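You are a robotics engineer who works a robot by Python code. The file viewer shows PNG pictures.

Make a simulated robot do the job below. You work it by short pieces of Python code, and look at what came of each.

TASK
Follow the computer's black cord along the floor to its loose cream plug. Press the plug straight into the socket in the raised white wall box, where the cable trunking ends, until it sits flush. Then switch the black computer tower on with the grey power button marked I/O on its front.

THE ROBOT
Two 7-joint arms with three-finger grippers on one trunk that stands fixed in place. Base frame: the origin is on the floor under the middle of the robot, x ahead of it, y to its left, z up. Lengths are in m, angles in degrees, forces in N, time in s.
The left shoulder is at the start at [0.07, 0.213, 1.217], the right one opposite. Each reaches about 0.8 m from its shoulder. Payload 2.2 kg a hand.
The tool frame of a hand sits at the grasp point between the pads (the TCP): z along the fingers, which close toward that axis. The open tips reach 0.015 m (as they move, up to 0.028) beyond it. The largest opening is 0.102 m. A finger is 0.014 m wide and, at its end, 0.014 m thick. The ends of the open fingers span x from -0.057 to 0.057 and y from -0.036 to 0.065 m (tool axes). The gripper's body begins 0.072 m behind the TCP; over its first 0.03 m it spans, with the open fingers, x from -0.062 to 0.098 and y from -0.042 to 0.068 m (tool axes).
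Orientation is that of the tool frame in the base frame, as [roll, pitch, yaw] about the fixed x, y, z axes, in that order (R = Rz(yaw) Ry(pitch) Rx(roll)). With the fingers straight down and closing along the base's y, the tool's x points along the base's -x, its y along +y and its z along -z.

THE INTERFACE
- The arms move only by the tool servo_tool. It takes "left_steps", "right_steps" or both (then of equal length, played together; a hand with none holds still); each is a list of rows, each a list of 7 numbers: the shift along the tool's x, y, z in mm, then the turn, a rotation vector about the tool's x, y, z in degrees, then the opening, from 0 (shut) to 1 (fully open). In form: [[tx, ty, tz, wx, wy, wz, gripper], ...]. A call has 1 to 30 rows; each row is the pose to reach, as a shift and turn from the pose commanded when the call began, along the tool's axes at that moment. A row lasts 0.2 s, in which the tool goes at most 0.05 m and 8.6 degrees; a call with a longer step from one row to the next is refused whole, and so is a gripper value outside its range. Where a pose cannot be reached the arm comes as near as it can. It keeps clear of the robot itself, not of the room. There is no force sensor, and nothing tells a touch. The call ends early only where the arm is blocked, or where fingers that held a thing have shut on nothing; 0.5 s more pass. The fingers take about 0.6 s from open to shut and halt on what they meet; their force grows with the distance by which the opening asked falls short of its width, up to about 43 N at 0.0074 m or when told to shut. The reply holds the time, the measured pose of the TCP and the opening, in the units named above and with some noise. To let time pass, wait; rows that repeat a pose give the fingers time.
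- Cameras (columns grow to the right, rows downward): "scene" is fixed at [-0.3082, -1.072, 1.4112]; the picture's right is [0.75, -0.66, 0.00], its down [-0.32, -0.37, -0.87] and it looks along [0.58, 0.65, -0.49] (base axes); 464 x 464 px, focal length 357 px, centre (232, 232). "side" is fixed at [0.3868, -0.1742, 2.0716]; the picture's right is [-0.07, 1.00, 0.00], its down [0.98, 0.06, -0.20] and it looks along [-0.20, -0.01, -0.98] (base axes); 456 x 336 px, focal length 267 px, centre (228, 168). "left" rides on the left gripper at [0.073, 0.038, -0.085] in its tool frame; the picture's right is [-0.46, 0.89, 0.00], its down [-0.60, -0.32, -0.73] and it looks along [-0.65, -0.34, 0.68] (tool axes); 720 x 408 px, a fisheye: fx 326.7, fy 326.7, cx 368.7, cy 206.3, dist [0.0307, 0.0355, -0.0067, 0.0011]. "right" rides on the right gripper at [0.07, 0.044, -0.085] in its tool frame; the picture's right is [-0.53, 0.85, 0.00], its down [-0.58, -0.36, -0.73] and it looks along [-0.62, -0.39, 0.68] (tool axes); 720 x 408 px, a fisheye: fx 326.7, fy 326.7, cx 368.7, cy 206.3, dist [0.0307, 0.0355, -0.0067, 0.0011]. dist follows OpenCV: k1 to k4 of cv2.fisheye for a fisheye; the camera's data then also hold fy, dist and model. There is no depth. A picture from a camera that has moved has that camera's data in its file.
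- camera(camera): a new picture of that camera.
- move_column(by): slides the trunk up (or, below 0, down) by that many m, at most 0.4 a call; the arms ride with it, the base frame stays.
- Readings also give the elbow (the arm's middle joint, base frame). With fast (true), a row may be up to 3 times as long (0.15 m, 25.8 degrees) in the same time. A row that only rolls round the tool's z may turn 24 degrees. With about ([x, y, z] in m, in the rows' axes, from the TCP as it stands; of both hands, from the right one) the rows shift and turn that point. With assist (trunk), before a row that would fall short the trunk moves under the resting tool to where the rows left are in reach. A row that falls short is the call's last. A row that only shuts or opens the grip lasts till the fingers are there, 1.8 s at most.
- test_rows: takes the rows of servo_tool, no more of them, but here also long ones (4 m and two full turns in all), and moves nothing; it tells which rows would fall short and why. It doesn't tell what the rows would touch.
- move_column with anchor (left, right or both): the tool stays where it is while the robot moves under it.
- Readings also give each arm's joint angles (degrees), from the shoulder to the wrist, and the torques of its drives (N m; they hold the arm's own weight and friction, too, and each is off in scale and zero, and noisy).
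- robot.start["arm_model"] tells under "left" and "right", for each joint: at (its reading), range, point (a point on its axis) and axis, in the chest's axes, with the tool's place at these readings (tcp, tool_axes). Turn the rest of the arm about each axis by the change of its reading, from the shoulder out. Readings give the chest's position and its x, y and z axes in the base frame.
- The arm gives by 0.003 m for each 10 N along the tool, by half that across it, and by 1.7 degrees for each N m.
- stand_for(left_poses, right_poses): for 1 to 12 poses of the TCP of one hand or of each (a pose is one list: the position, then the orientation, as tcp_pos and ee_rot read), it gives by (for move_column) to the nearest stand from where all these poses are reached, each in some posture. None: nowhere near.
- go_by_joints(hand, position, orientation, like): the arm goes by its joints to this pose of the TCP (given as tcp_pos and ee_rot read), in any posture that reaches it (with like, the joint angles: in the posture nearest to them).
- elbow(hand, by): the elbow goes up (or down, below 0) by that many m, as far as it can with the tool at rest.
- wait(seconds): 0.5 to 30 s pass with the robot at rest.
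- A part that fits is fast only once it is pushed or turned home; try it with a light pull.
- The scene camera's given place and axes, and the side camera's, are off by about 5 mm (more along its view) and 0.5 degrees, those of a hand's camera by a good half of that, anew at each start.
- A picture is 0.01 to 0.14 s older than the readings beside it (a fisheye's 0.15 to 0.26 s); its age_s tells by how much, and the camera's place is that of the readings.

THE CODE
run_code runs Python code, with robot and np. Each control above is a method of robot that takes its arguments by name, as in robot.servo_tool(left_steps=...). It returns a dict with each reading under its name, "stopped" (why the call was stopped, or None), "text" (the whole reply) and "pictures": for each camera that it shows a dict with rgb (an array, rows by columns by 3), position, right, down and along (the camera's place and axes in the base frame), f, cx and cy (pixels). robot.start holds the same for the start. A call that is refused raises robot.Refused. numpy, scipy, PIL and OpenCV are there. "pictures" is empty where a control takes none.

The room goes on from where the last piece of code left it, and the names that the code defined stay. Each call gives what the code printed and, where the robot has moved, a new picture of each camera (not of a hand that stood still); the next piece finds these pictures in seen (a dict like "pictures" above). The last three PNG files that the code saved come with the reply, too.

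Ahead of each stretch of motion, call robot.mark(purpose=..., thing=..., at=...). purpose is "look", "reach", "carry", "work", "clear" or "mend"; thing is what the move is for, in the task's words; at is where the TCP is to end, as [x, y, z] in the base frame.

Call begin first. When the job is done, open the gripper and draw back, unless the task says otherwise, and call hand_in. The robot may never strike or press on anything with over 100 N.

Request:
begin()

```text
The code runs in /workdir/runs/start0.
t: 0.0
left_tcp_pos: [0.4106, -0.047, 1.2727]
left_ee_rot: [-180.0, -0.1, -179.9]
left_width: 0.1
left_joint angles: [121.3, 2.4, -79.3, 71.0, 117.3, -109.8, 76.6]
left_joint torques: [11.54, 2.61, 6.34, -1.86, -0.05, 0.1, -0.07]
left_elbow: [0.3244, 0.1973, 1.3809]
right_tcp_pos: [0.2493, -0.3302, 1.2746]
right_ee_rot: [-179.9, 0.1, 179.9]
right_width: 0.0998
right_joint angles: [19.4, 116.6, 25.6, 118.8, -41.9, 112.2, -139.6]
right_joint torques: [3.11, 8.61, 4.28, -4.01, 0.0, -0.04, 0.01]
right_elbow: [0.0456, -0.4791, 1.3639]
trunk travel left (down, up): [-0.755, 0.185]
chest position: [0.001, -0.001, 1.218]
chest axes: [[1.0, 0.0004, 0.0], [-0.0004, 1.0, 0.0], [0.0, 0.0, 1.0]]
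at 0 s; pictures: scene, right, left, side
```

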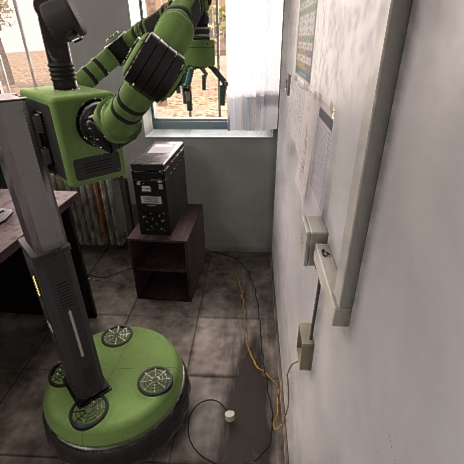

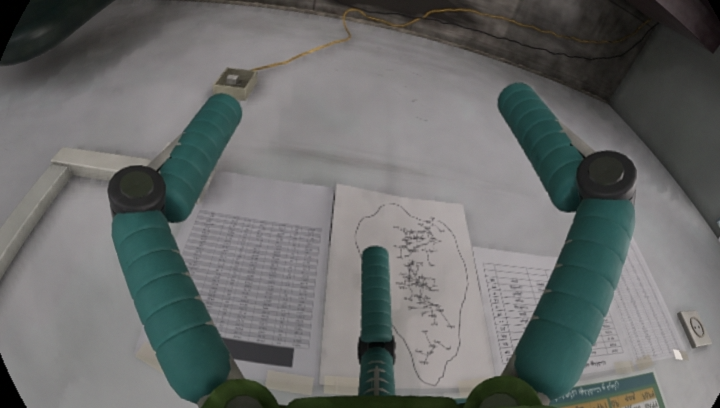

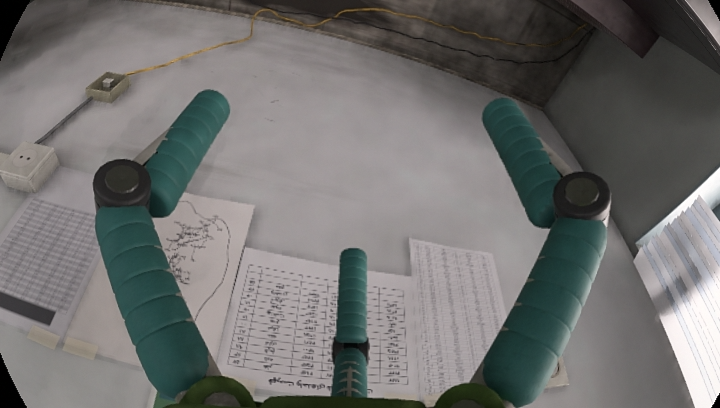

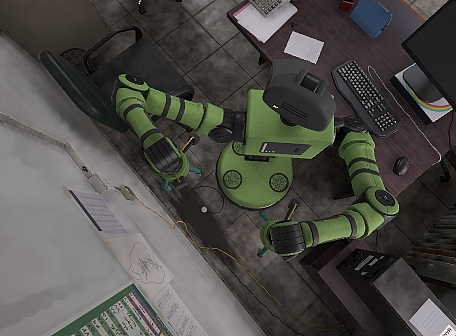

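```python
from PIL import Image
import cv2, json
st=robot.start
for k,v in st.items():
    if k not in('pictures','text'): print(k, v)
for k,p in st['pictures'].items():
    print(k,{a:(b if a!='rgb' else b.shape) for a,b in p.items()})
def save(p,name,box=None,s=3):
    im=Image.fromarray(p['rgb'] if isinstance(p,dict) else p)
    if box: im=im.crop(box)
    im=im.resize((int(im.width*s),int(im.height*s)),Image.BICUBIC); im.save(name)
P0=st['pictures']
save(P0['scene'],'a.png',s=2.5); save(P0['side'],'b.png',s=3); save(P0['left'],'c.png',s=2)
```

```text
stopped None
t 0.0
left_tcp_pos [0.4106, -0.047, 1.2727]
left_ee_rot [-180.0, -0.1, -179.9]
left_width 0.1
left_joint angles [121.3, 2.4, -79.3, 71.0, 117.3, -109.8, 76.6]
left_joint torques [11.54, 2.61, 6.34, -1.86, -0.05, 0.1, -0.07]
left_elbow [0.3244, 0.1973, 1.3809]
right_tcp_pos [0.2493, -0.3302, 1.2746]
right_ee_rot [-179.9, 0.1, 179.9]
right_width 0.0998
right_joint angles [19.4, 116.6, 25.6, 118.8, -41.9, 112.2, -139.6]
right_joint torques [3.11, 8.61, 4.28, -4.01, 0.0, -0.04, 0.01]
right_elbow [0.0456, -0.4791, 1.3639]
trunk travel left (down, up) [-0.755, 0.185]
chest position [0.001, -0.001, 1.218]
chest axes [[1.0, 0.0004, 0.0], [-0.0004, 1.0, 0.0], [0.0, 0.0, 1.0]]
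arm_model {'left': {'at': [121.28, 2.39, -79.32, 70.99, 117.31, -109.77, 76.55], 'range': [[-66.0, 170.0], [-23.0, 147.0], [-147.0, 147.0], [2.0, 144.0], [-164.0, 164.0], [-115.0, 115.0], [-172.0, 172.0]], 'point': [[0.07, 0.1462, 0.0], [0.07, 0.2133, 0.0], [0.1473, 0.217, 0.0469], [0.3258, 0.1976, 0.1616], [0.3692, 0.1265, 0.2042], [0.4109, -0.0467, 0.2684], [0.4109, -0.0467, 0.2134]], 'axis': [[0.0, -1.0, 0.0], [-0.5192, 0.0, 0.8547], [-0.8539, -0.0417, -0.5187], [0.5168, -0.1852, -0.8358], [-0.2203, 0.9147, -0.3389], [-0.9722, -0.2343, -0.0002], [-0.0004, 0.0006, 1.0]], 'slides': [False, False, False, False, False, False, False], 'tcp': [0.411, -0.0468, 0.0549], 'tool_axes': [[-1.0, -0.0017, -0.0004], [-0.0017, 1.0, -0.0006], [0.0004, -0.0006, -1.0]]}, 'right': {'at': [19.38, 116.58, 25.55, 118.81, -41.88, 112.2, -139.63], 'range': [[-66.0, 170.0], [-23.0, 147.0], [-147.0, 147.0], [2.0, 144.0], [-164.0, 164.0], [-115.0, 115.0], [-172.0, 172.0]], 'point': [[0.07, -0.1462, 0.0], [0.07, -0.2133, 0.0], [0.0566, -0.2942, 0.0382], [0.046, -0.4775, 0.1463], [0.1151, -0.4439, 0.1998], [0.2486, -0.3303, 0.2713], [0.2486, -0.3303, 0.2163]], 'axis': [[0.0, -1.0, 0.0], [-0.9433, 0.0, -0.3319], [-0.1485, -0.8943, 0.422], [-0.6747, 0.4036, 0.618], [0.7051, 0.6001, 0.3779], [-0.6481, 0.7616, -0.0001], [0.0002, -0.0001, -1.0]], 'slides': [False, False, False, False, False, False, False], 'tcp': [0.2486, -0.3303, 0.0578], 'tool_axes': [[-1.0, -0.0004, -0.0002], [-0.0004, 1.0, -0.0001], [0.0002, -0.0001, -1.0]]}}
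scene {'position': array([-0.3082, -1.072 ,  1.4112]), 'right': array([ 0.7496, -0.6618,  0.    ]), 'down': array([-0.323 , -0.3659, -0.8728]), 'along': array([ 0.5777,  0.6543, -0.4881]), 'f': 356.9, 'cx': 232.0, 'cy': 232.0, 'age_s': 0.024, 'rgb': (464, 464, 3)}
right {'position': array([ 0.1785, -0.2863,  1.3605]), 'right': array([ 0.5336,  0.8457, -0.0009]), 'down': array([ 0.5762, -0.3629,  0.7324]), 'along': array([ 0.619 , -0.3913, -0.681 ]), 'f': 326.7, 'cx': 368.7, 'cy': 206.3, 'fy': 326.7, 'dist': array([ 0.0307,  0.0355, -0.0067,  0.0011]), 'model': 'fisheye', 'age_s': 0.227, 'rgb': (408, 720, 3)}
left {'position': array([ 0.3379, -0.0094,  1.3566]), 'right': array([ 4.636e-01,  8.860e-01, -2.000e-04]), 'down': array([ 0.6042, -0.316 ,  0.7315]), 'along': array([ 0.6481, -0.3392, -0.6819]), 'f': 326.7, 'cx': 368.7, 'cy': 206.3, 'fy': 326.7, 'dist': array([ 0.0307,  0.0355, -0.0067,  0.0011]), 'model': 'fisheye', 'age_s': 0.238, 'rgb': (408, 720, 3)}
side {'position': array([ 0.3868, -0.1742,  2.0716]), 'right': array([-0.0656,  0.9978,  0.    ]), 'down': array([ 0.9785,  0.0643, -0.196 ]), 'along': array([-0.1955, -0.0129, -0.9806]), 'f': 266.9, 'cx': 228.0, 'cy': 168.0, 'age_s': 0.015, 'rgb': (336, 456, 3)}
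at 0 s; pictures: a.png, b.png, c.png
```

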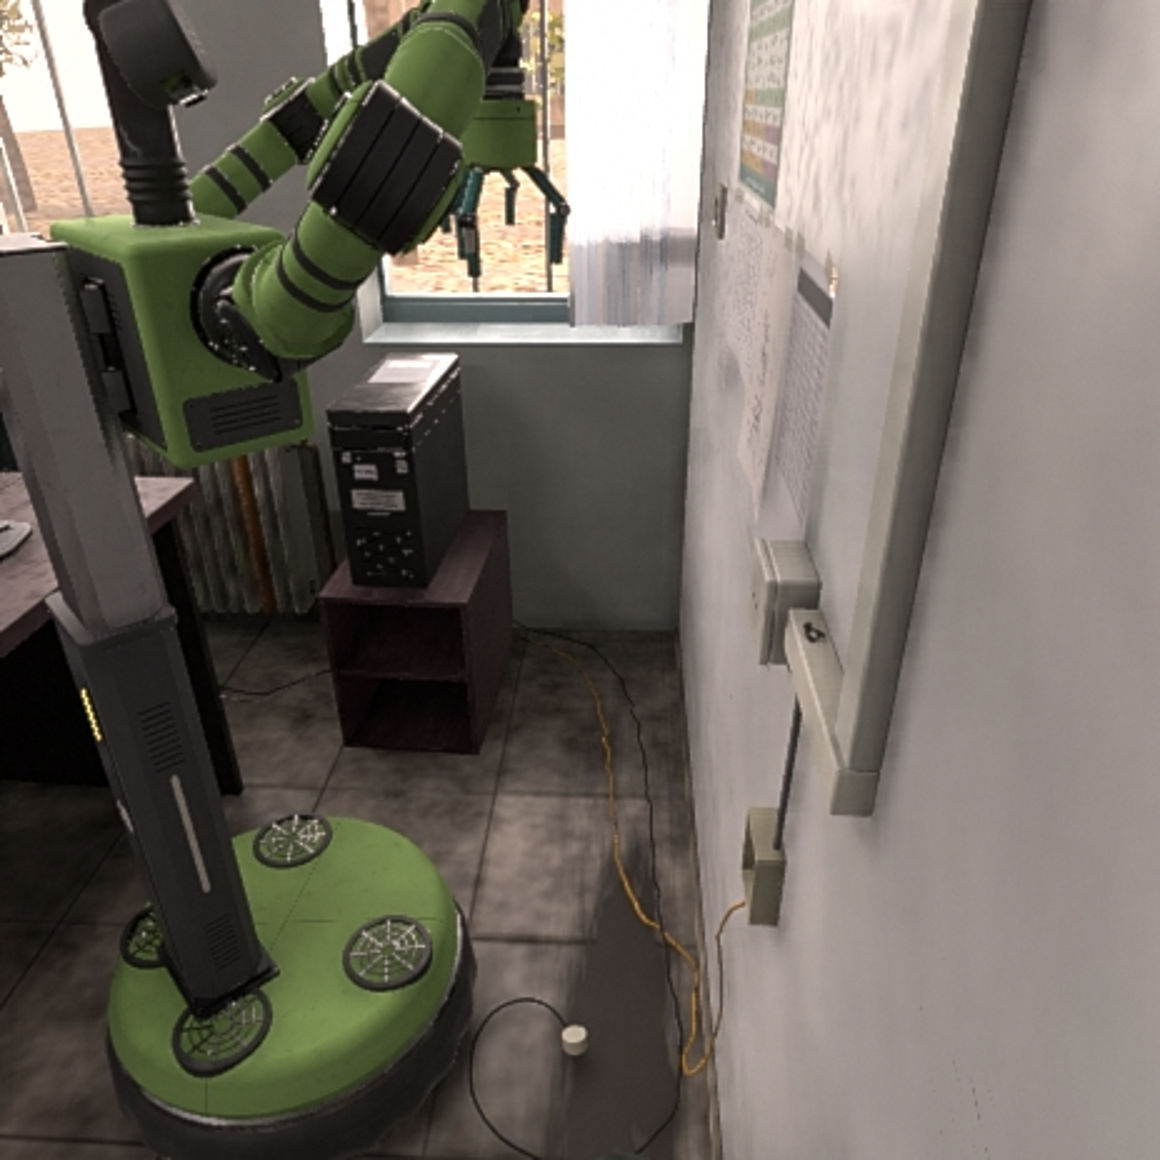

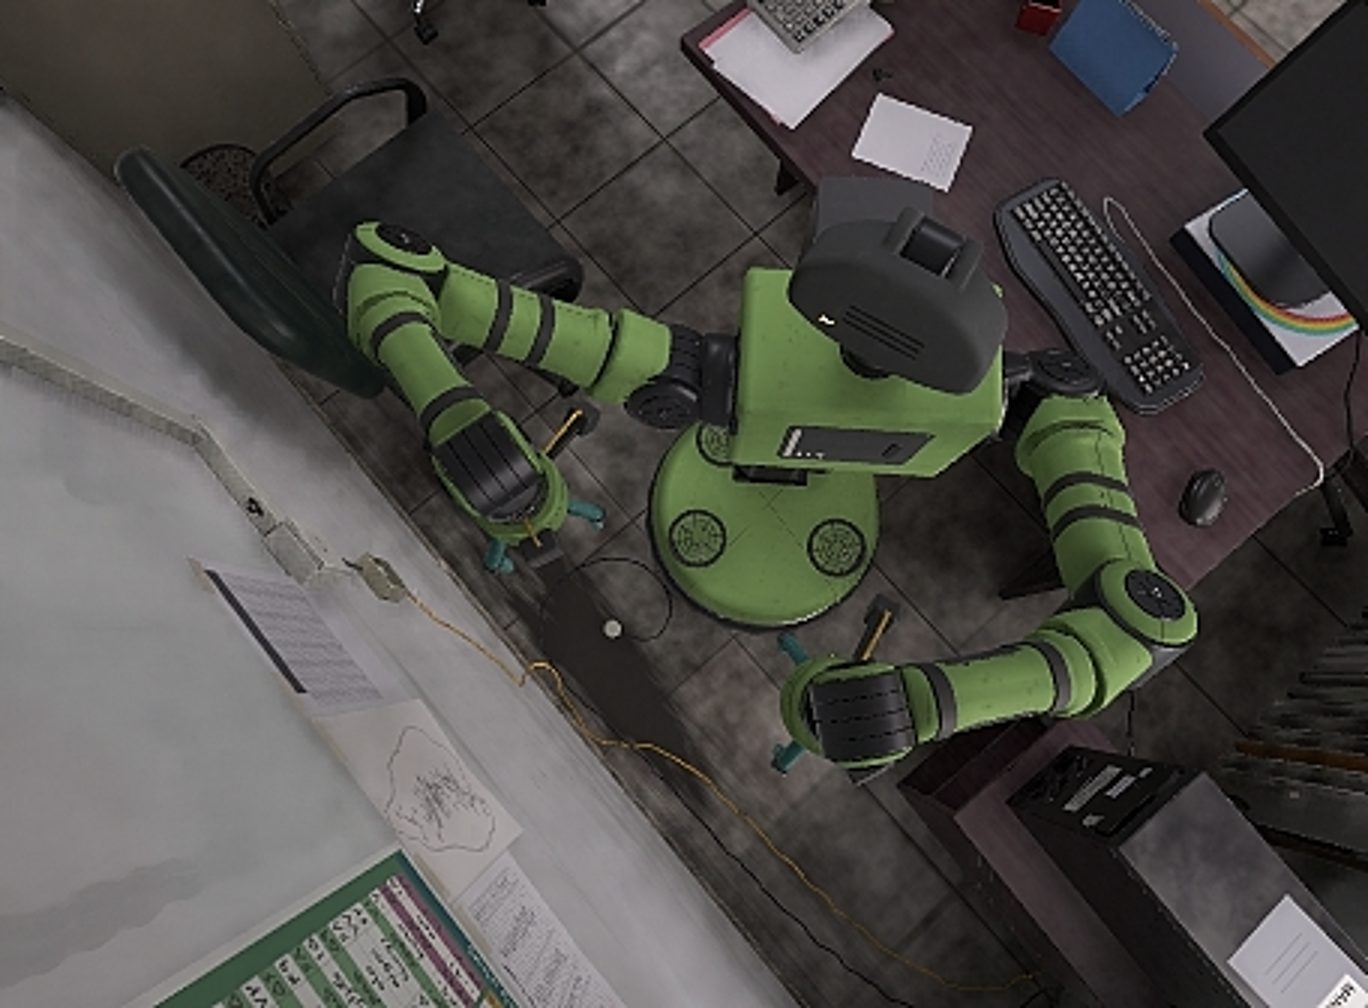

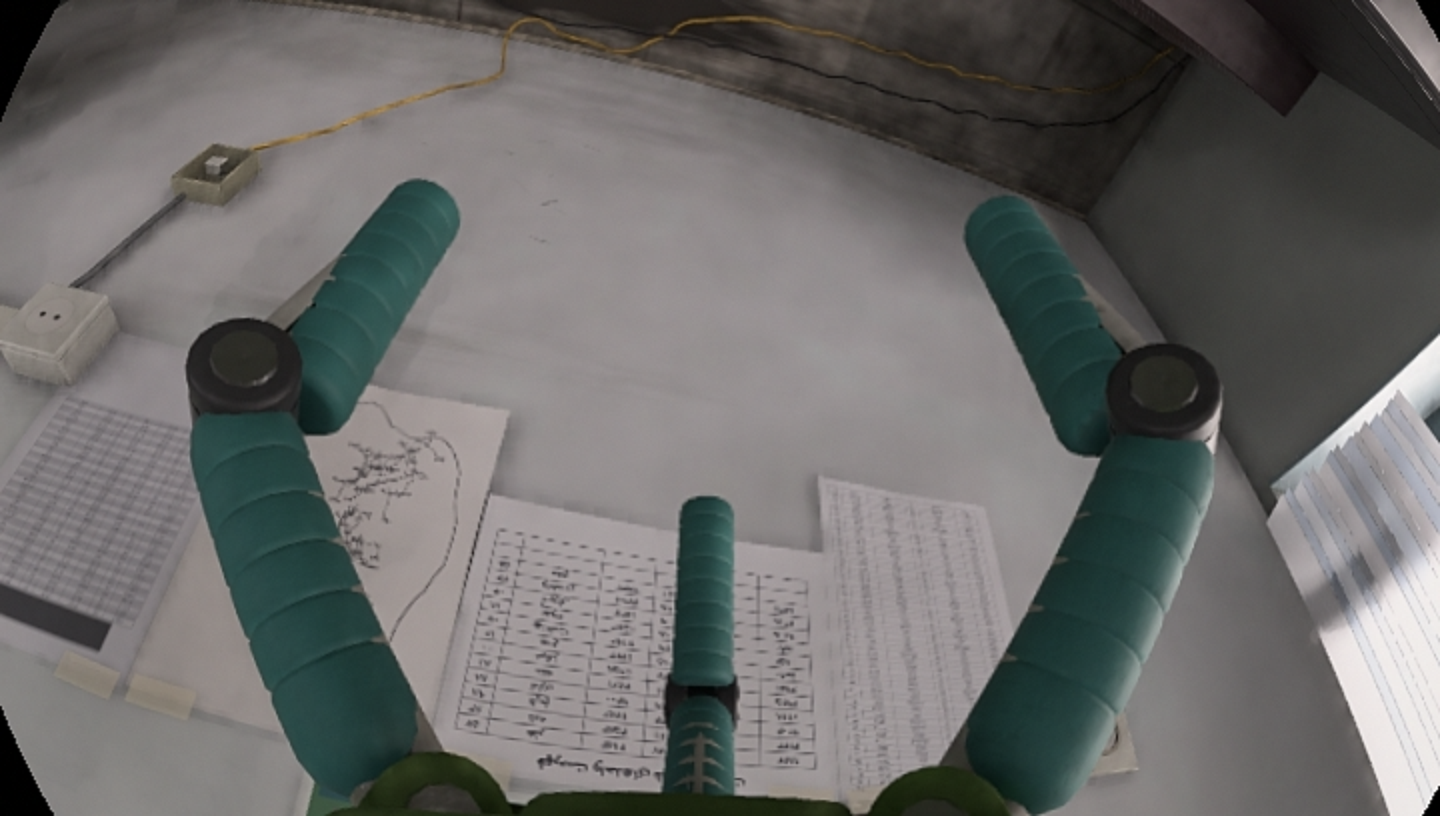

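```python
def avg(cam,n=8):
    ps=[robot.camera(camera=cam)['pictures'][cam] for _ in range(n)]
    p=dict(ps[-1]); p['rgb']=np.clip(np.mean([q['rgb'].astype(float) for q in ps],0),0,255).astype(np.uint8)
    for k in ('position','right','down','along'): p[k]=np.mean([q[k] for q in ps],0)
    return p
A={c:avg(c) for c in ('scene','side','left','right')}
from PIL import ImageDraw
def zoom(p,name,box,s=8,gain=1.0,step=10,gamma=1.0):
    a=p['rgb'] if isinstance(p,dict) else p
    a=np.clip(255*(a.astype(float)*gain/255)**gamma,0,255).astype(np.uint8)
    im=Image.fromarray(a).crop(box)
    im=im.resize((int(im.width*s),int(im.height*s)),Image.BICUBIC)
    d=ImageDraw.Draw(im)
    for x in range((box[0]//step+1)*step,box[2],step):
        X=(x-box[0]+.5)*s; d.line([X,0,X,8],fill='yellow'); d.text((X+2,8),str(x),fill='yellow')
    for y in range((box[1]//step+1)*step,box[3],step):
        Y=(y-box[1]+.5)*s; d.line([0,Y,8,Y],fill='yellow'); d.text((10,Y-4),str(y),fill='yellow')
    if name: im.save(name)
    return im
zoom(A['scene'],'a.png',(180,380,290,464),s=10,gamma=.8)
zoom(A['side'],'b.png',(170,175,240,235),s=14,gamma=.8)
zoom(A['left'],'c.png',(0,120,80,200),s=12)
```

```text
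at 0 s; pictures: a.png, b.png, c.png
```

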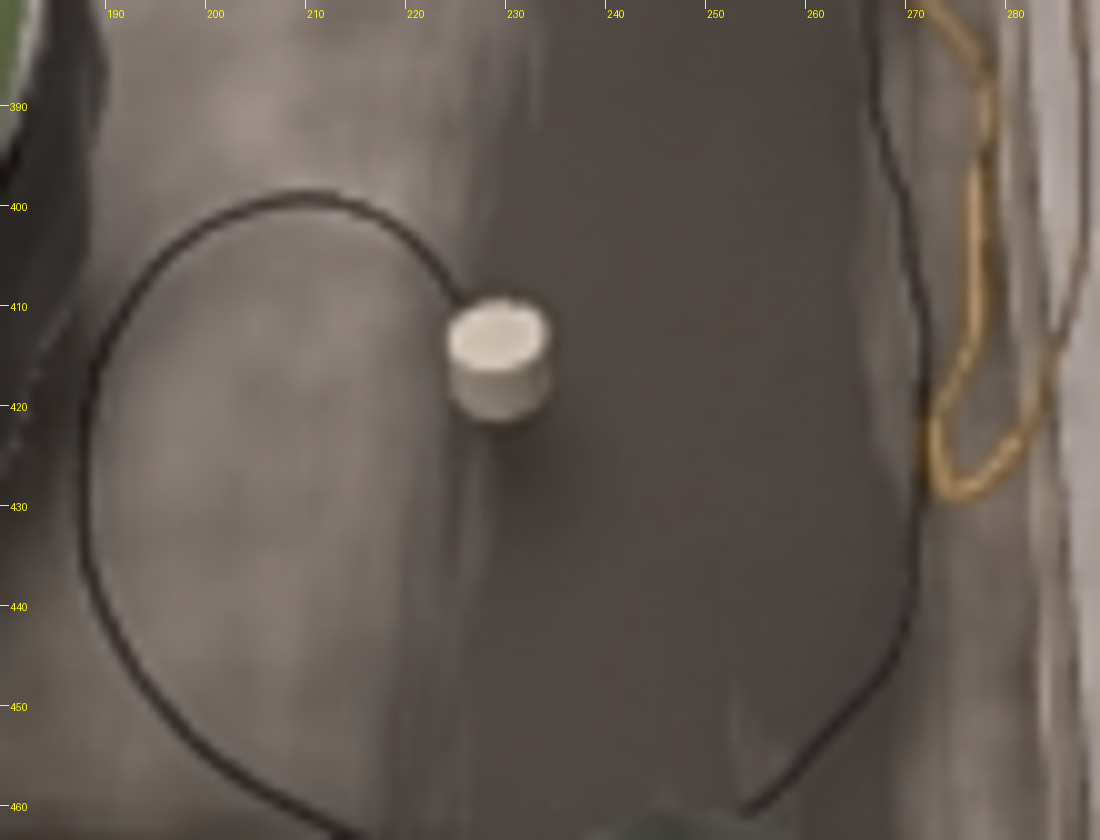

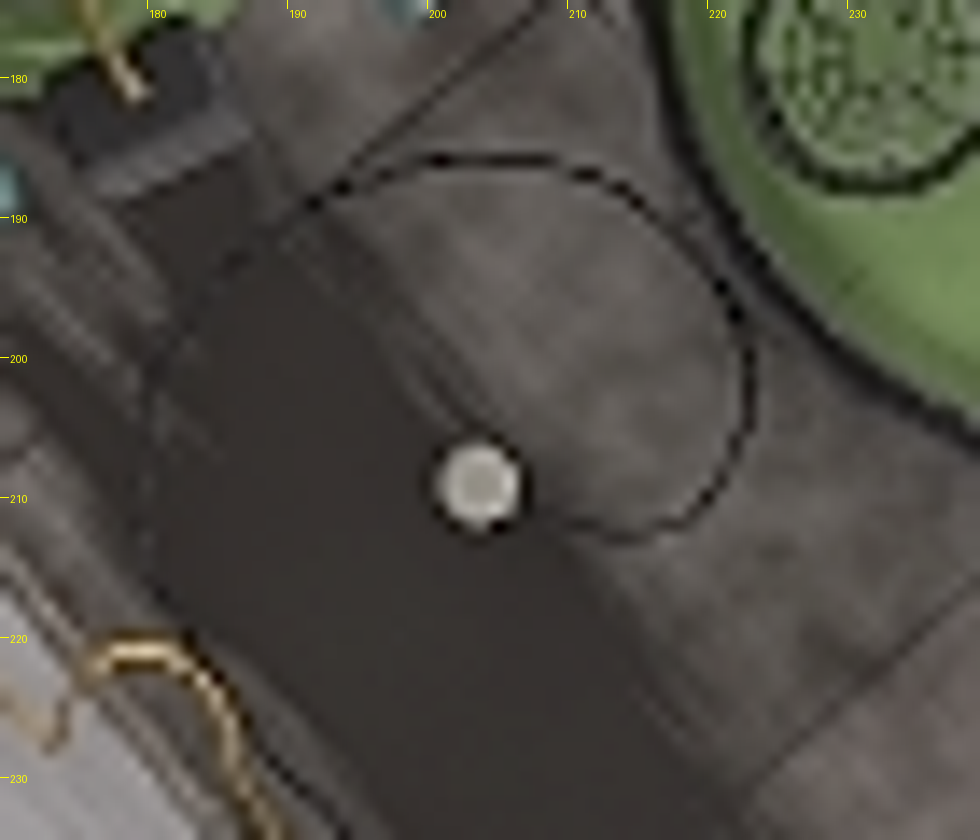

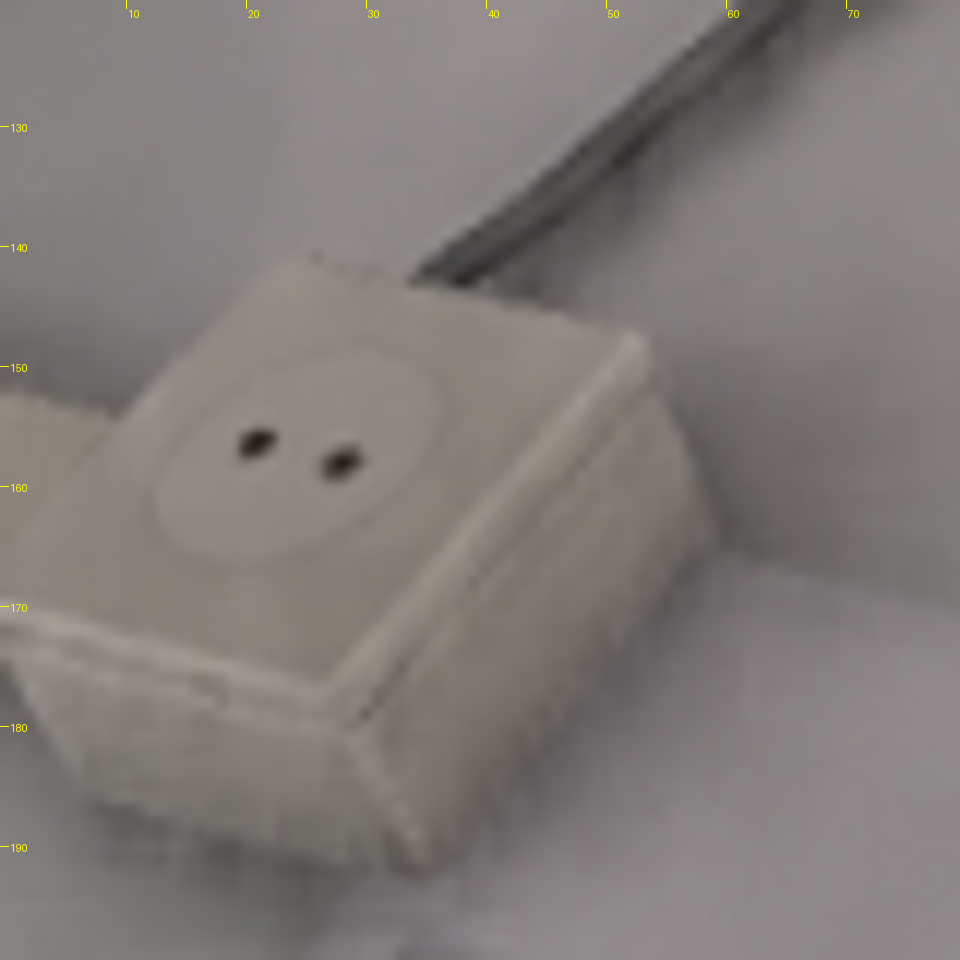

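```python
from scipy.spatial.transform import Rotation as Rot
def ray(p,u,v):
    if p.get('model')=='fisheye':
        x=(u-p['cx'])/p['f']; y=(v-p['cy'])/p['fy']; td=np.hypot(x,y); k=p['dist']; th=td
        for _ in range(20):
            f=th*(1+k[0]*th**2+k[1]*th**4+k[2]*th**6+k[3]*th**8)-td
            df=1+3*k[0]*th**2+5*k[1]*th**4+7*k[2]*th**6+9*k[3]*th**8
            th-=f/df
        s=np.sin(th)/max(td,1e-9); c=np.array([x*s,y*s,np.cos(th)])
    else:
        c=np.array([(u-p['cx'])/p['f'],(v-p['cy'])/p['f'],1.])
    d=c[0]*np.array(p['right'])+c[1]*np.array(p['down'])+c[2]*np.array(p['along'])
    return np.array(p['position']),d/np.linalg.norm(d)
def proj(p,X):
    X=np.asarray(X,float); D=X-np.array(p['position'])
    x=D@np.array(p['right']);y=D@np.array(p['down']);z=D@np.array(p['along'])
    if p.get('model')=='fisheye':
        r=np.hypot(x,y); th=np.arctan2(r,z);k=p['dist']
        td=th*(1+k[0]*th**2+k[1]*th**4+k[2]*th**6+k[3]*th**8)
        return np.stack([p['cx']+p['f']*td*x/r,p['cy']+p['fy']*td*y/r],-1)
    return np.stack([p['cx']+p['f']*x/z,p['cy']+p['f']*y/z],-1)
def tri(*obs):
    M=np.zeros((3,3));b=np.zeros(3);rs=[ray(*o) for o in obs]
    for o,d in rs:
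        Q=np.eye(3)-np.outer(d,d);M+=Q;b+=Q@o
    X=np.linalg.solve(M,b)
    return X,[round(float(np.linalg.norm(np.cross(X-o,d))),4) for o,d in rs]
def onz(p,u,v,z=0):
    o,d=ray(p,u,v); return o+d*(z-o[2])/d[2]
def onpl(p,u,v,n,c):
    o,d=ray(p,u,v); return o+d*(c-o@n)/(d@n)
np.set_printoptions(precision=4,suppress=True,linewidth=150)
print('plug top',tri((A['scene'],229.3,413),(A['side'],203.7,209)))
zoom(A['scene'],'a.png',(285,200,355,290),s=11)
zoom(A['side'],'b.png',(70,160,145,210),s=14)
zoom(A['scene'],'c.png',(120,135,200,245),s=10,gamma=.7)
```

```text
plug top (array([ 0.3053, -0.3636,  0.0167]), [0.0023, 0.0023])
at 0 s; pictures: a.png, b.png, c.png
```

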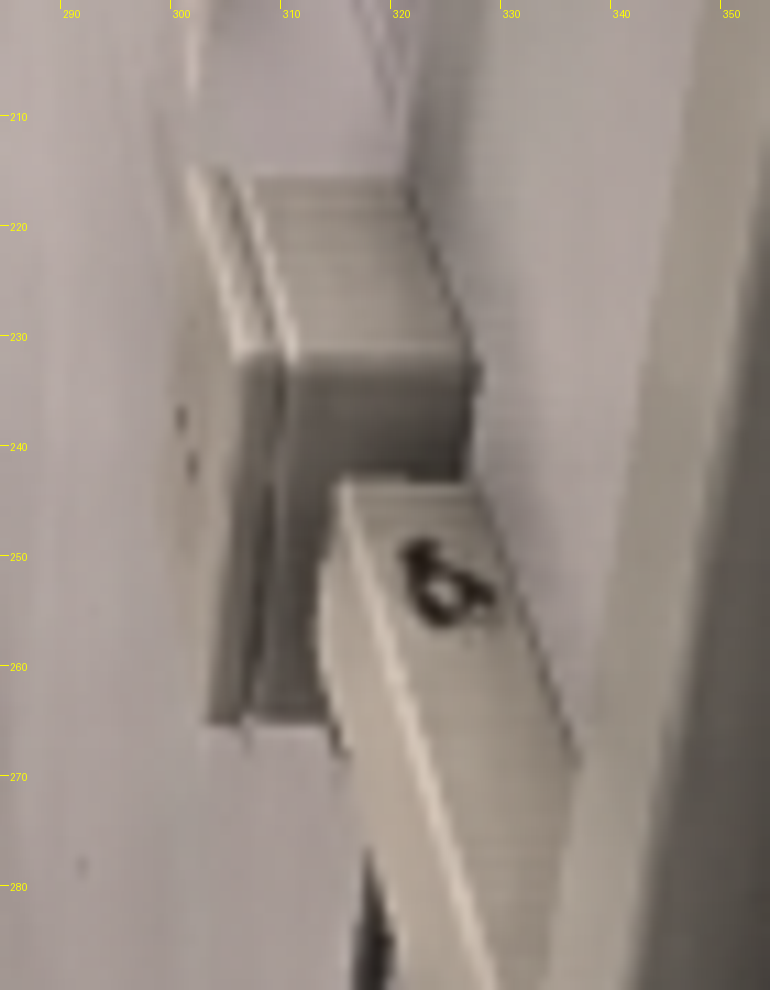

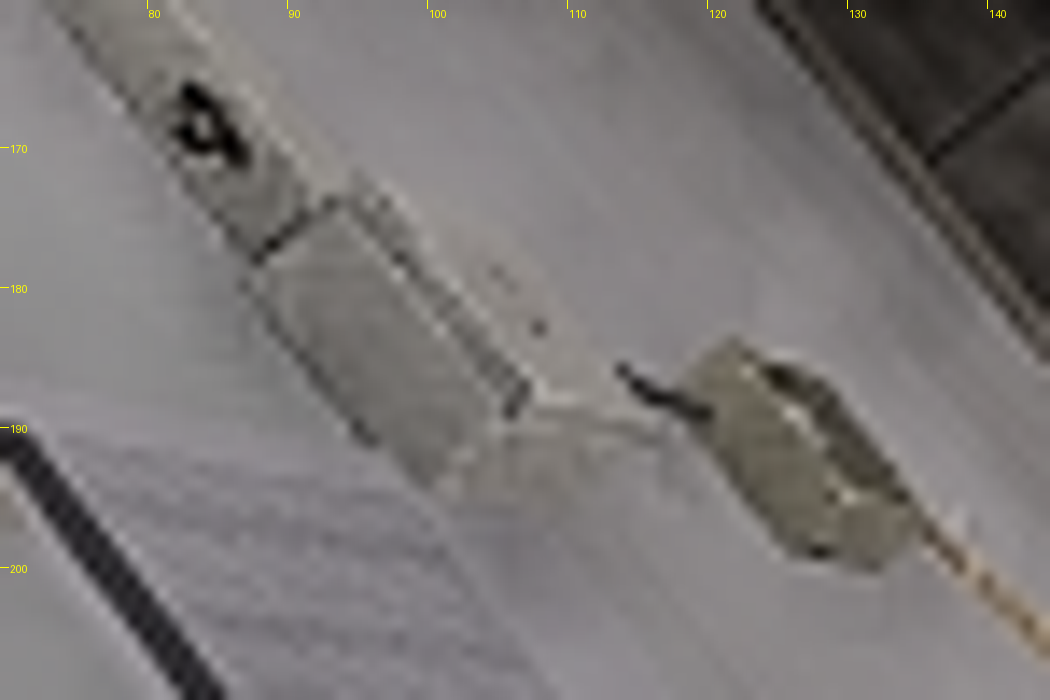

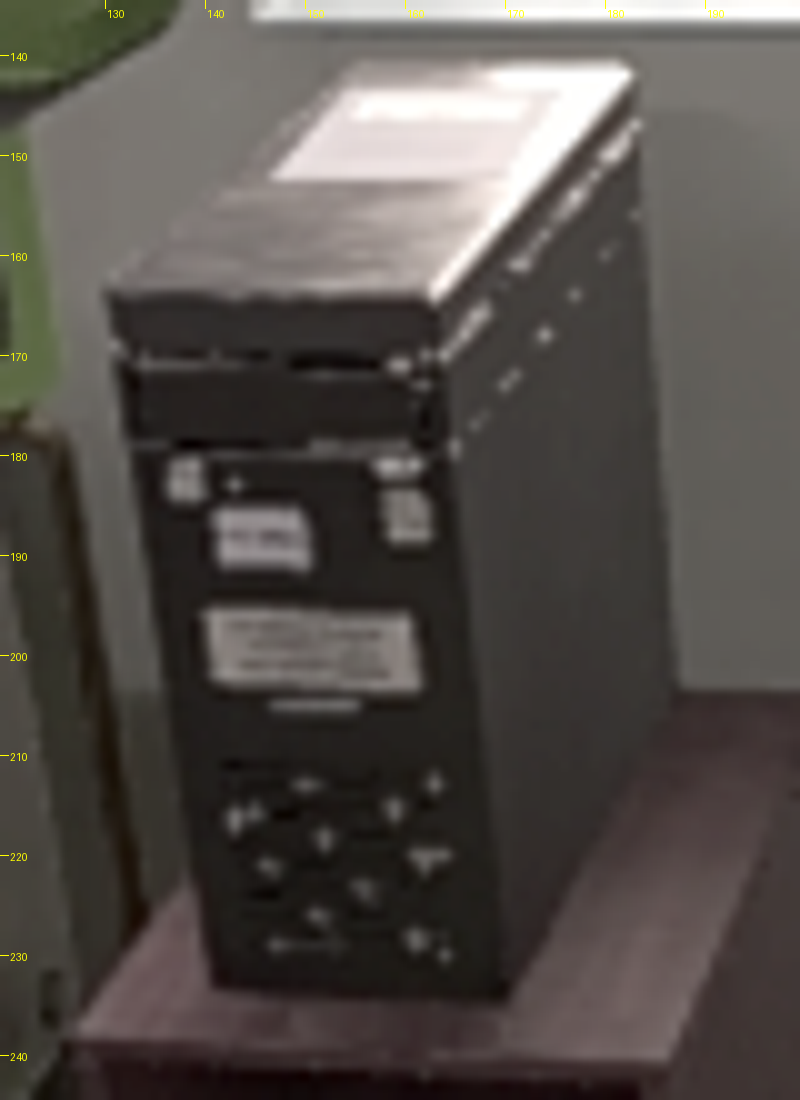

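```python
for c in ('scene','side'):
    A[c]['cx']-=.5;A[c]['cy']-=.5
S,D,L,Rr=A['scene'],A['side'],A['left'],A['right']
print('plug top',tri((S,229.3,413),(D,203.7,209)), onz(S,229.3,413,.05),onz(D,203.7,209,.05))
h1=tri((S,302,242),(D,105,178.8),(L,20.9,156.4));h2=tri((S,301,237.4),(D,108,182.8),(L,28,158.1))
print(h1,h2,np.linalg.norm(h1[0]-h2[0]))
print(tri((S,302,242),(L,20.9,156.4)),tri((S,301,237.4),(L,28,158.1)))
print('box top far front',tri((S,302,215),(D,107.5,188),(L,26.5,177)))
print('box top far wall',tri((S,321,216),(D,100.5,195),(L,35,192)))
print('box top near wall',tri((S,327.5,231.5),(D,87.5,179),(L,7,186)))
# wall-floor line
for uv in [(272,253),(277,330),(283,420),(287,460)]: print('S',onz(S,*uv))
for uv in [(125,162),(143,185),(175,223),(260,322)]: print('D',onz(D,*uv))
zoom(D,'a.png',(320,235,420,310),s=11,gamma=.7)
zoom(D,'b.png',(130,180,400,336),s=5,gamma=.7,step=20)
zoom(Rr,'c.png',(0,0,720,408),s=2,step=40)
```

```text
plug top (array([ 0.3091, -0.361 ,  0.0065]), [0.0014, 0.0014]) [ 0.2889 -0.3822  0.05  ] [ 0.3118 -0.3579  0.05  ]
(array([ 0.2503, -0.6751,  1.0149]), [0.0037, 0.0041, 0.0037]) (array([ 0.2646, -0.6608,  1.015 ]), [0.0039, 0.005, 0.0044]) 0.020244615613162924
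(array([ 0.2468, -0.6769,  1.0158]), [0.0025, 0.0025]) (array([ 0.2604, -0.663 ,  1.016 ]), [0.0024, 0.0024])
box top far front (array([ 0.2881, -0.6404,  1.0554]), [0.0043, 0.006, 0.0049])
box top far wall (array([ 0.3166, -0.6674,  1.0536]), [0.0031, 0.0066, 0.0068])
box top near wall (array([ 0.2621, -0.7238,  1.0568]), [0.0023, 0.0032, 0.0037])
S [1.3709 0.3822 0.    ]
S [ 0.8226 -0.1642  0.    ]
S [ 0.458  -0.5285  0.    ]
S [ 0.3489 -0.6445  0.    ]
D [-0.0173 -1.0173  0.    ]
D [ 0.1562 -0.851   0.    ]
D [ 0.4291 -0.5713  0.    ]
D [1.074  0.1019 0.    ]
at 0 s; pictures: a.png, b.png, c.png
```

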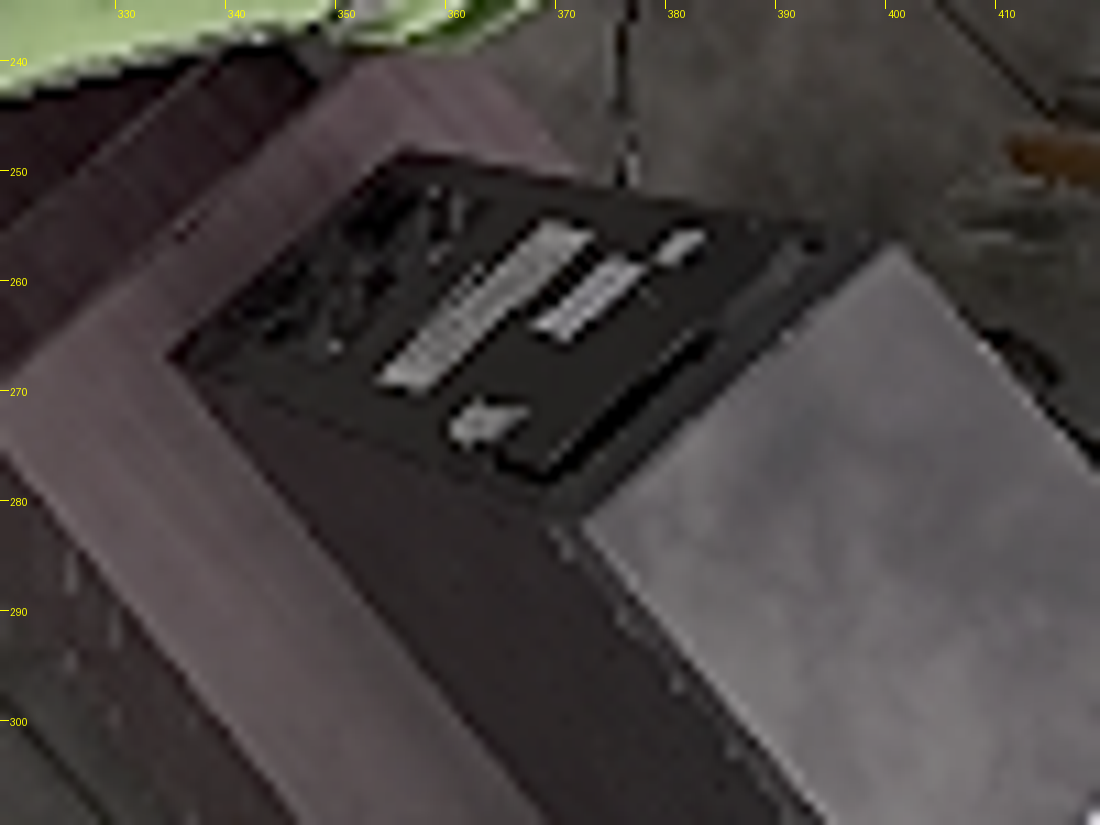

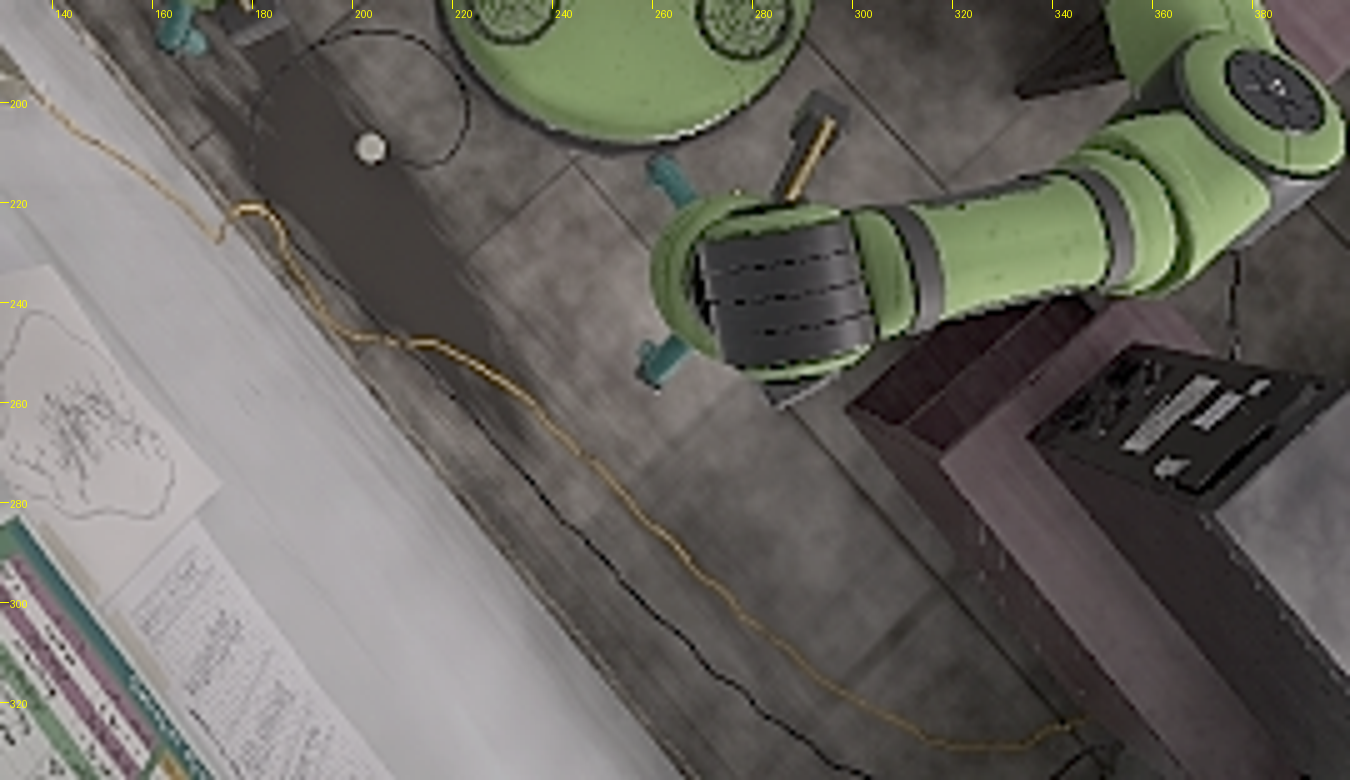

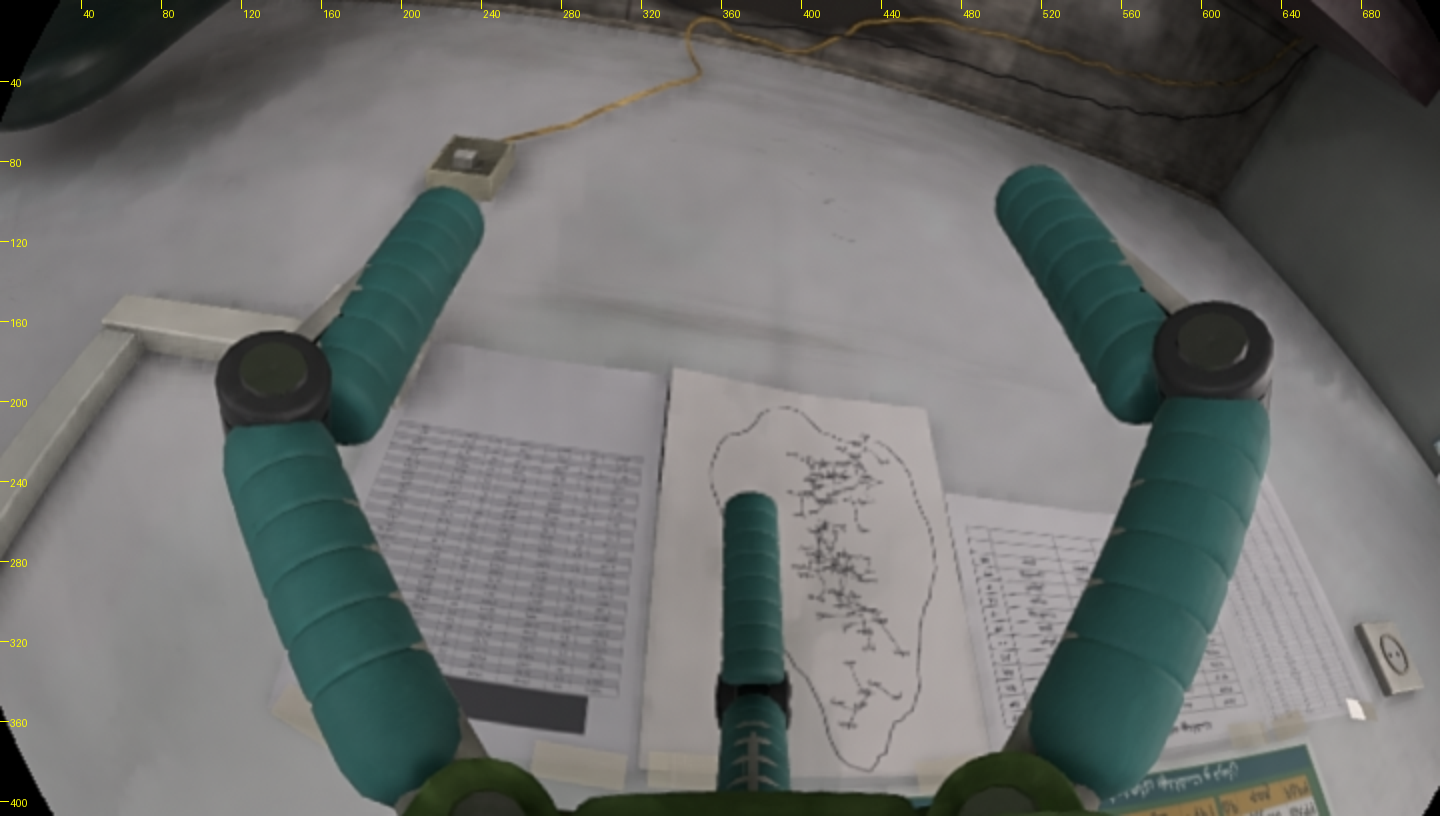

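```python
print('tower top R',tri((S,163,164),(D,372,282)),'top L',tri((S,130,163.5),(D,401,256.5)))
print('tower bot R',tri((S,170,234.5),(D,334.5,267)),'bot L',tri((S,141,233.5),(D,356,248)))
print('btn R',tri((S,160,186),(D,362.5,273)),'btn L',tri((S,138,182.3),(D,381,257)))
print('cab corner',tri((S,186,241),(D,317.5,271)))
for z in (.72,.76):
    print('desk',z,onz(D,228,14,z),onz(D,272,66,z),onz(D,400,192,z),onz(D,455,148,z),onz(S,78,192,z),onz(S,0,255,z))
for z in (.45,.65,.85,.95):
    print('chair',z,[onz(D,*uv,z)[:2].round(3) for uv in [(193,90),(145,38),(128,128),(42,55),(135,28),(85,60)]], onz(S,247,461,z))
zoom(D,'a.png',(20,0,240,170),s=6,gamma=.55,step=20)
zoom(S,'b.png',(150,400,350,464),s=6,gamma=.6,step=20)
```

```text
tower top R (array([0.6038, 0.4827, 0.8186]), [0.0064, 0.0064]) top L (array([0.4884, 0.6207, 0.8119]), [0.0056, 0.0056])
tower bot R (array([0.6068, 0.4824, 0.4011]), [0.0082, 0.0082]) bot L (array([0.4917, 0.6147, 0.3944]), [0.0059, 0.0059])
btn R (array([0.586 , 0.5026, 0.6964]), [0.0077, 0.0077]) btn L (array([0.5039, 0.5862, 0.7137]), [0.0073, 0.0073])
cab corner (array([0.6415, 0.3831, 0.3887]), [0.0037, 0.0037])
desk 0.72 [-0.7943 -0.249   0.72  ] [-0.4762  0.0182  0.72  ] [0.1864 0.6892 0.72  ] [-0.0649  0.9908  0.72  ] [0.2057 0.6572 0.72  ] [-0.2192  0.2703  0.72  ]
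desk 0.76 [-0.7593 -0.2468  0.76  ] [-0.4507  0.0126  0.76  ] [0.1923 0.6636 0.76  ] [-0.0515  0.9564  0.76  ] [0.1759 0.5571 0.76  ] [-0.2244  0.1926  0.76  ]
chair 0.45 [array([-0.44 , -0.456]), array([-0.804, -0.82 ]), array([-0.151, -0.846]), array([-0.629, -1.499]), array([-0.877, -0.899]), array([-0.611, -1.202])] [ 0.0605 -0.7145  0.45  ]
chair 0.65 [array([-0.338, -0.421]), array([-0.657, -0.74 ]), array([-0.085, -0.763]), array([-0.503, -1.335]), array([-0.721, -0.809]), array([-0.488, -1.075])] [-0.0162 -0.7889  0.65  ]
chair 0.85 [array([-0.236, -0.387]), array([-0.51 , -0.661]), array([-0.019, -0.681]), array([-0.378, -1.172]), array([-0.565, -0.72 ]), array([-0.365, -0.949])] [-0.0929 -0.8633  0.85  ]
chair 0.95 [array([-0.185, -0.369]), array([-0.436, -0.621]), array([ 0.015, -0.639]), array([-0.316, -1.09 ]), array([-0.487, -0.675]), array([-0.303, -0.885])] [-0.1313 -0.9005  0.95  ]
at 0 s; pictures: a.png, b.png
```

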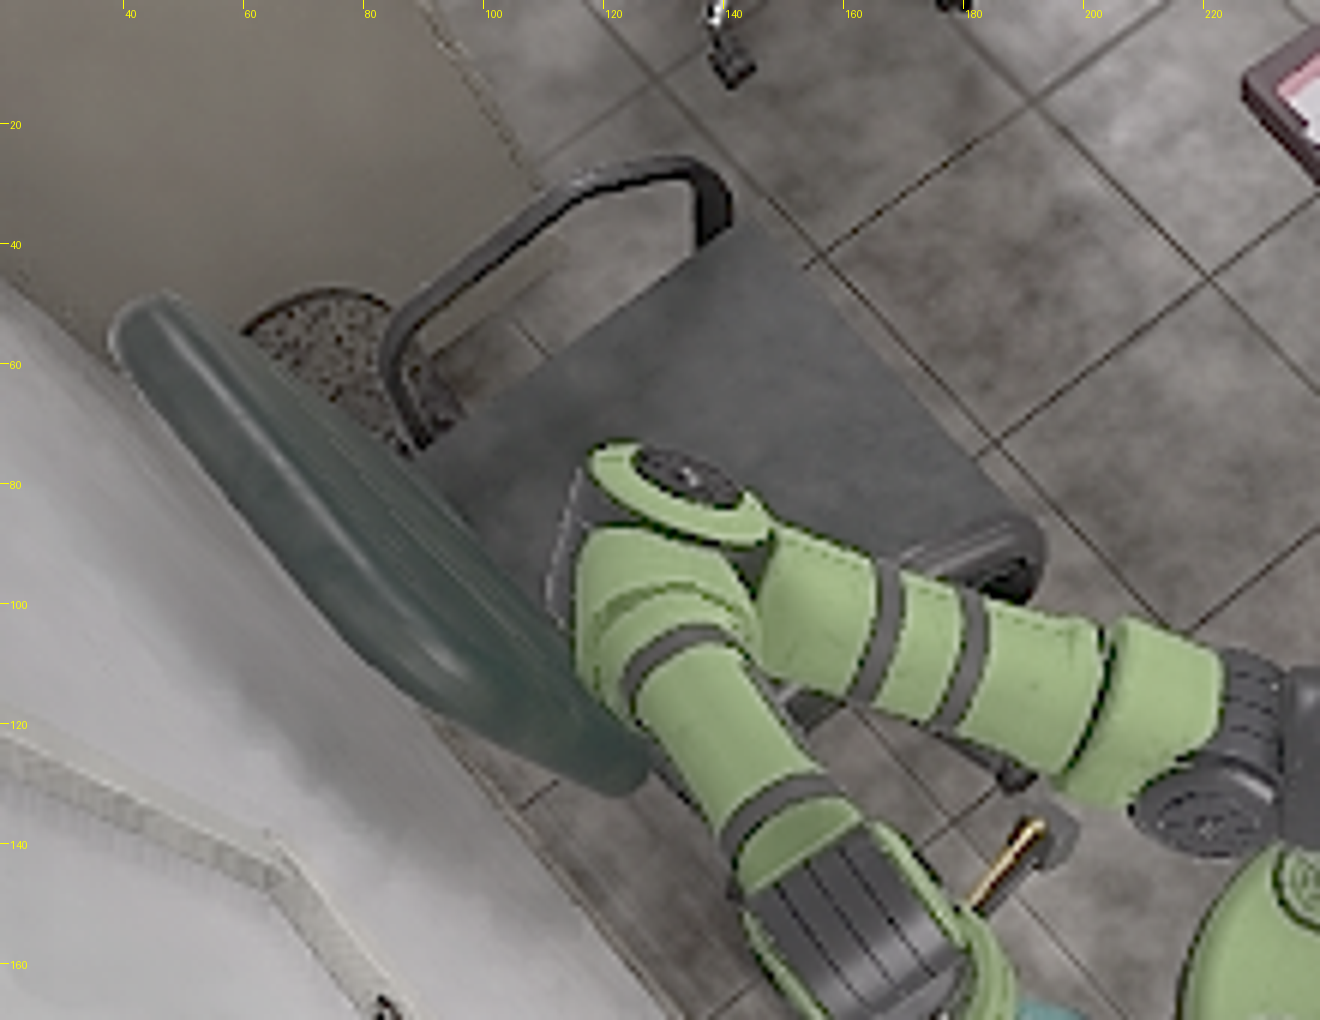

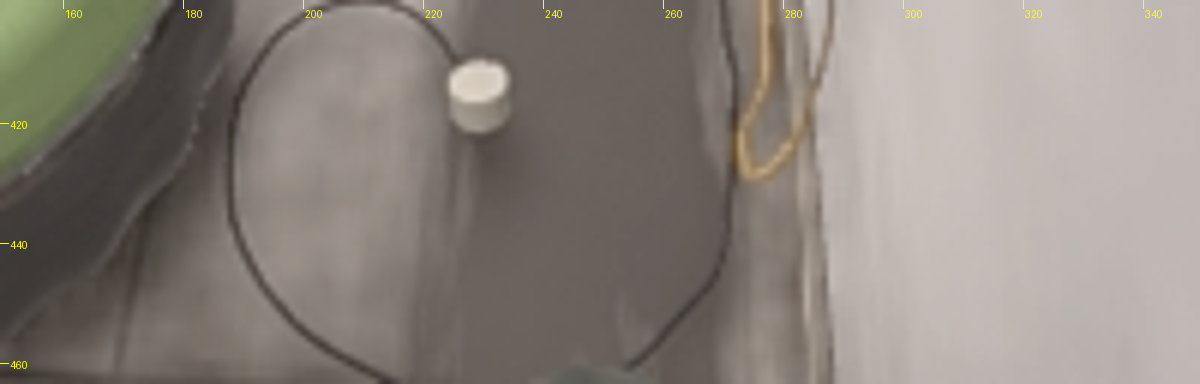

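```python
def RM(e): return Rot.from_euler('xyz',e,degrees=True).as_matrix()
def EU(R): return Rot.from_matrix(R).as_euler('xyz',degrees=True)
def Rz(a): return Rot.from_euler('z',a,degrees=True).as_matrix()
def RV(v,a): return Rot.from_rotvec(np.array(v,float)/np.linalg.norm(v)*np.radians(a)).as_matrix()
Rdown=np.diag([-1.,1,-1])
n=np.array([1,-1,0])/2**.5; tw=np.array([1,1,0])/2**.5; up=np.array([0,0,1.])
def Rface(nz,phi_down):
    # tool z along nz; tool direction at angle phi_down points down
    z=np.array(nz,float);z/=np.linalg.norm(z); a=-up+z*z[2];a/=np.linalg.norm(a); b=np.cross(z,a)
    return np.column_stack([a,b,z])@Rz(-phi_down)
def pose(p,R): return [float(x) for x in list(p)+list(EU(R))]
for name,yaw,phi in (('A',38,150),('B',-82,30),('C',158,270)):
    Rg=Rz(yaw)@Rdown; Rs=Rface(n,phi)
    print(name,robot.stand_for(right_poses=[pose([.3,-.37,.03],Rg)])['text'])
    print(name,robot.stand_for(right_poses=[pose([.3,-.37,.03],Rg),pose(np.array([.257,-.668,1.015])-n*.01,Rs),pose(np.array([.257,-.668,1.015])-n*.12,Rs)])['text'])
AM=st['arm_model']
def fk(side,q,chest):
    m=AM[side];R=np.eye(3);t=np.zeros(3);pts=[];axs=[]
    for i in range(7):
        p=np.array(m['point'][i]);a=np.array(m['axis'][i])
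        pts.append(R@p+t+chest);axs.append(R@a)
        Ri=RV(a,q[i]-m['at'][i]); t=R@(p-Ri@p)+t; R=R@Ri
    return R@np.array(m['tcp'])+t+chest,R@np.array(m['tool_axes']).T,np.array(pts),np.array(axs)
print(fk('right',st['right_joint angles'],np.array(st['chest position']))[:3])
from scipy.optimize import least_squares
def ik(side,p,R,chest,q0,w=1e-4):
    rg=np.array(AM[side]['range']);q0=np.clip(q0,rg[:,0]+.01,rg[:,1]-.01)
    def f(q):
        P,Q,_,_=fk(side,q,chest)
        return np.r_[(P-p)*3,Rot.from_matrix(Q@R.T).as_rotvec(),w*(q-q0)]
    s=least_squares(f,q0,bounds=(rg[:,0],rg[:,1]),x_scale=10.)
    return s.x,np.linalg.norm(s.fun[:6])
```

```text
A by: -0.6
A by: -0.6
B by: -0.6
B by: -0.6
C by: -0.6
C by: -0.6
(array([ 0.2496, -0.3313,  1.2761]), array([[-1.    ,  0.0001,  0.0016],
       [ 0.0001,  1.    , -0.0007],
       [-0.0016, -0.0007, -1.    ]]), array([[ 0.071 , -0.1472,  1.218 ],
       [ 0.071 , -0.2143,  1.218 ],
       [ 0.0576, -0.2952,  1.2562],
       [ 0.0469, -0.4784,  1.3644],
       [ 0.1159, -0.4448,  1.418 ],
       [ 0.2493, -0.3312,  1.4896],
       [ 0.2494, -0.3312,  1.4346]]))
at 0 s; pictures: scene, side
```

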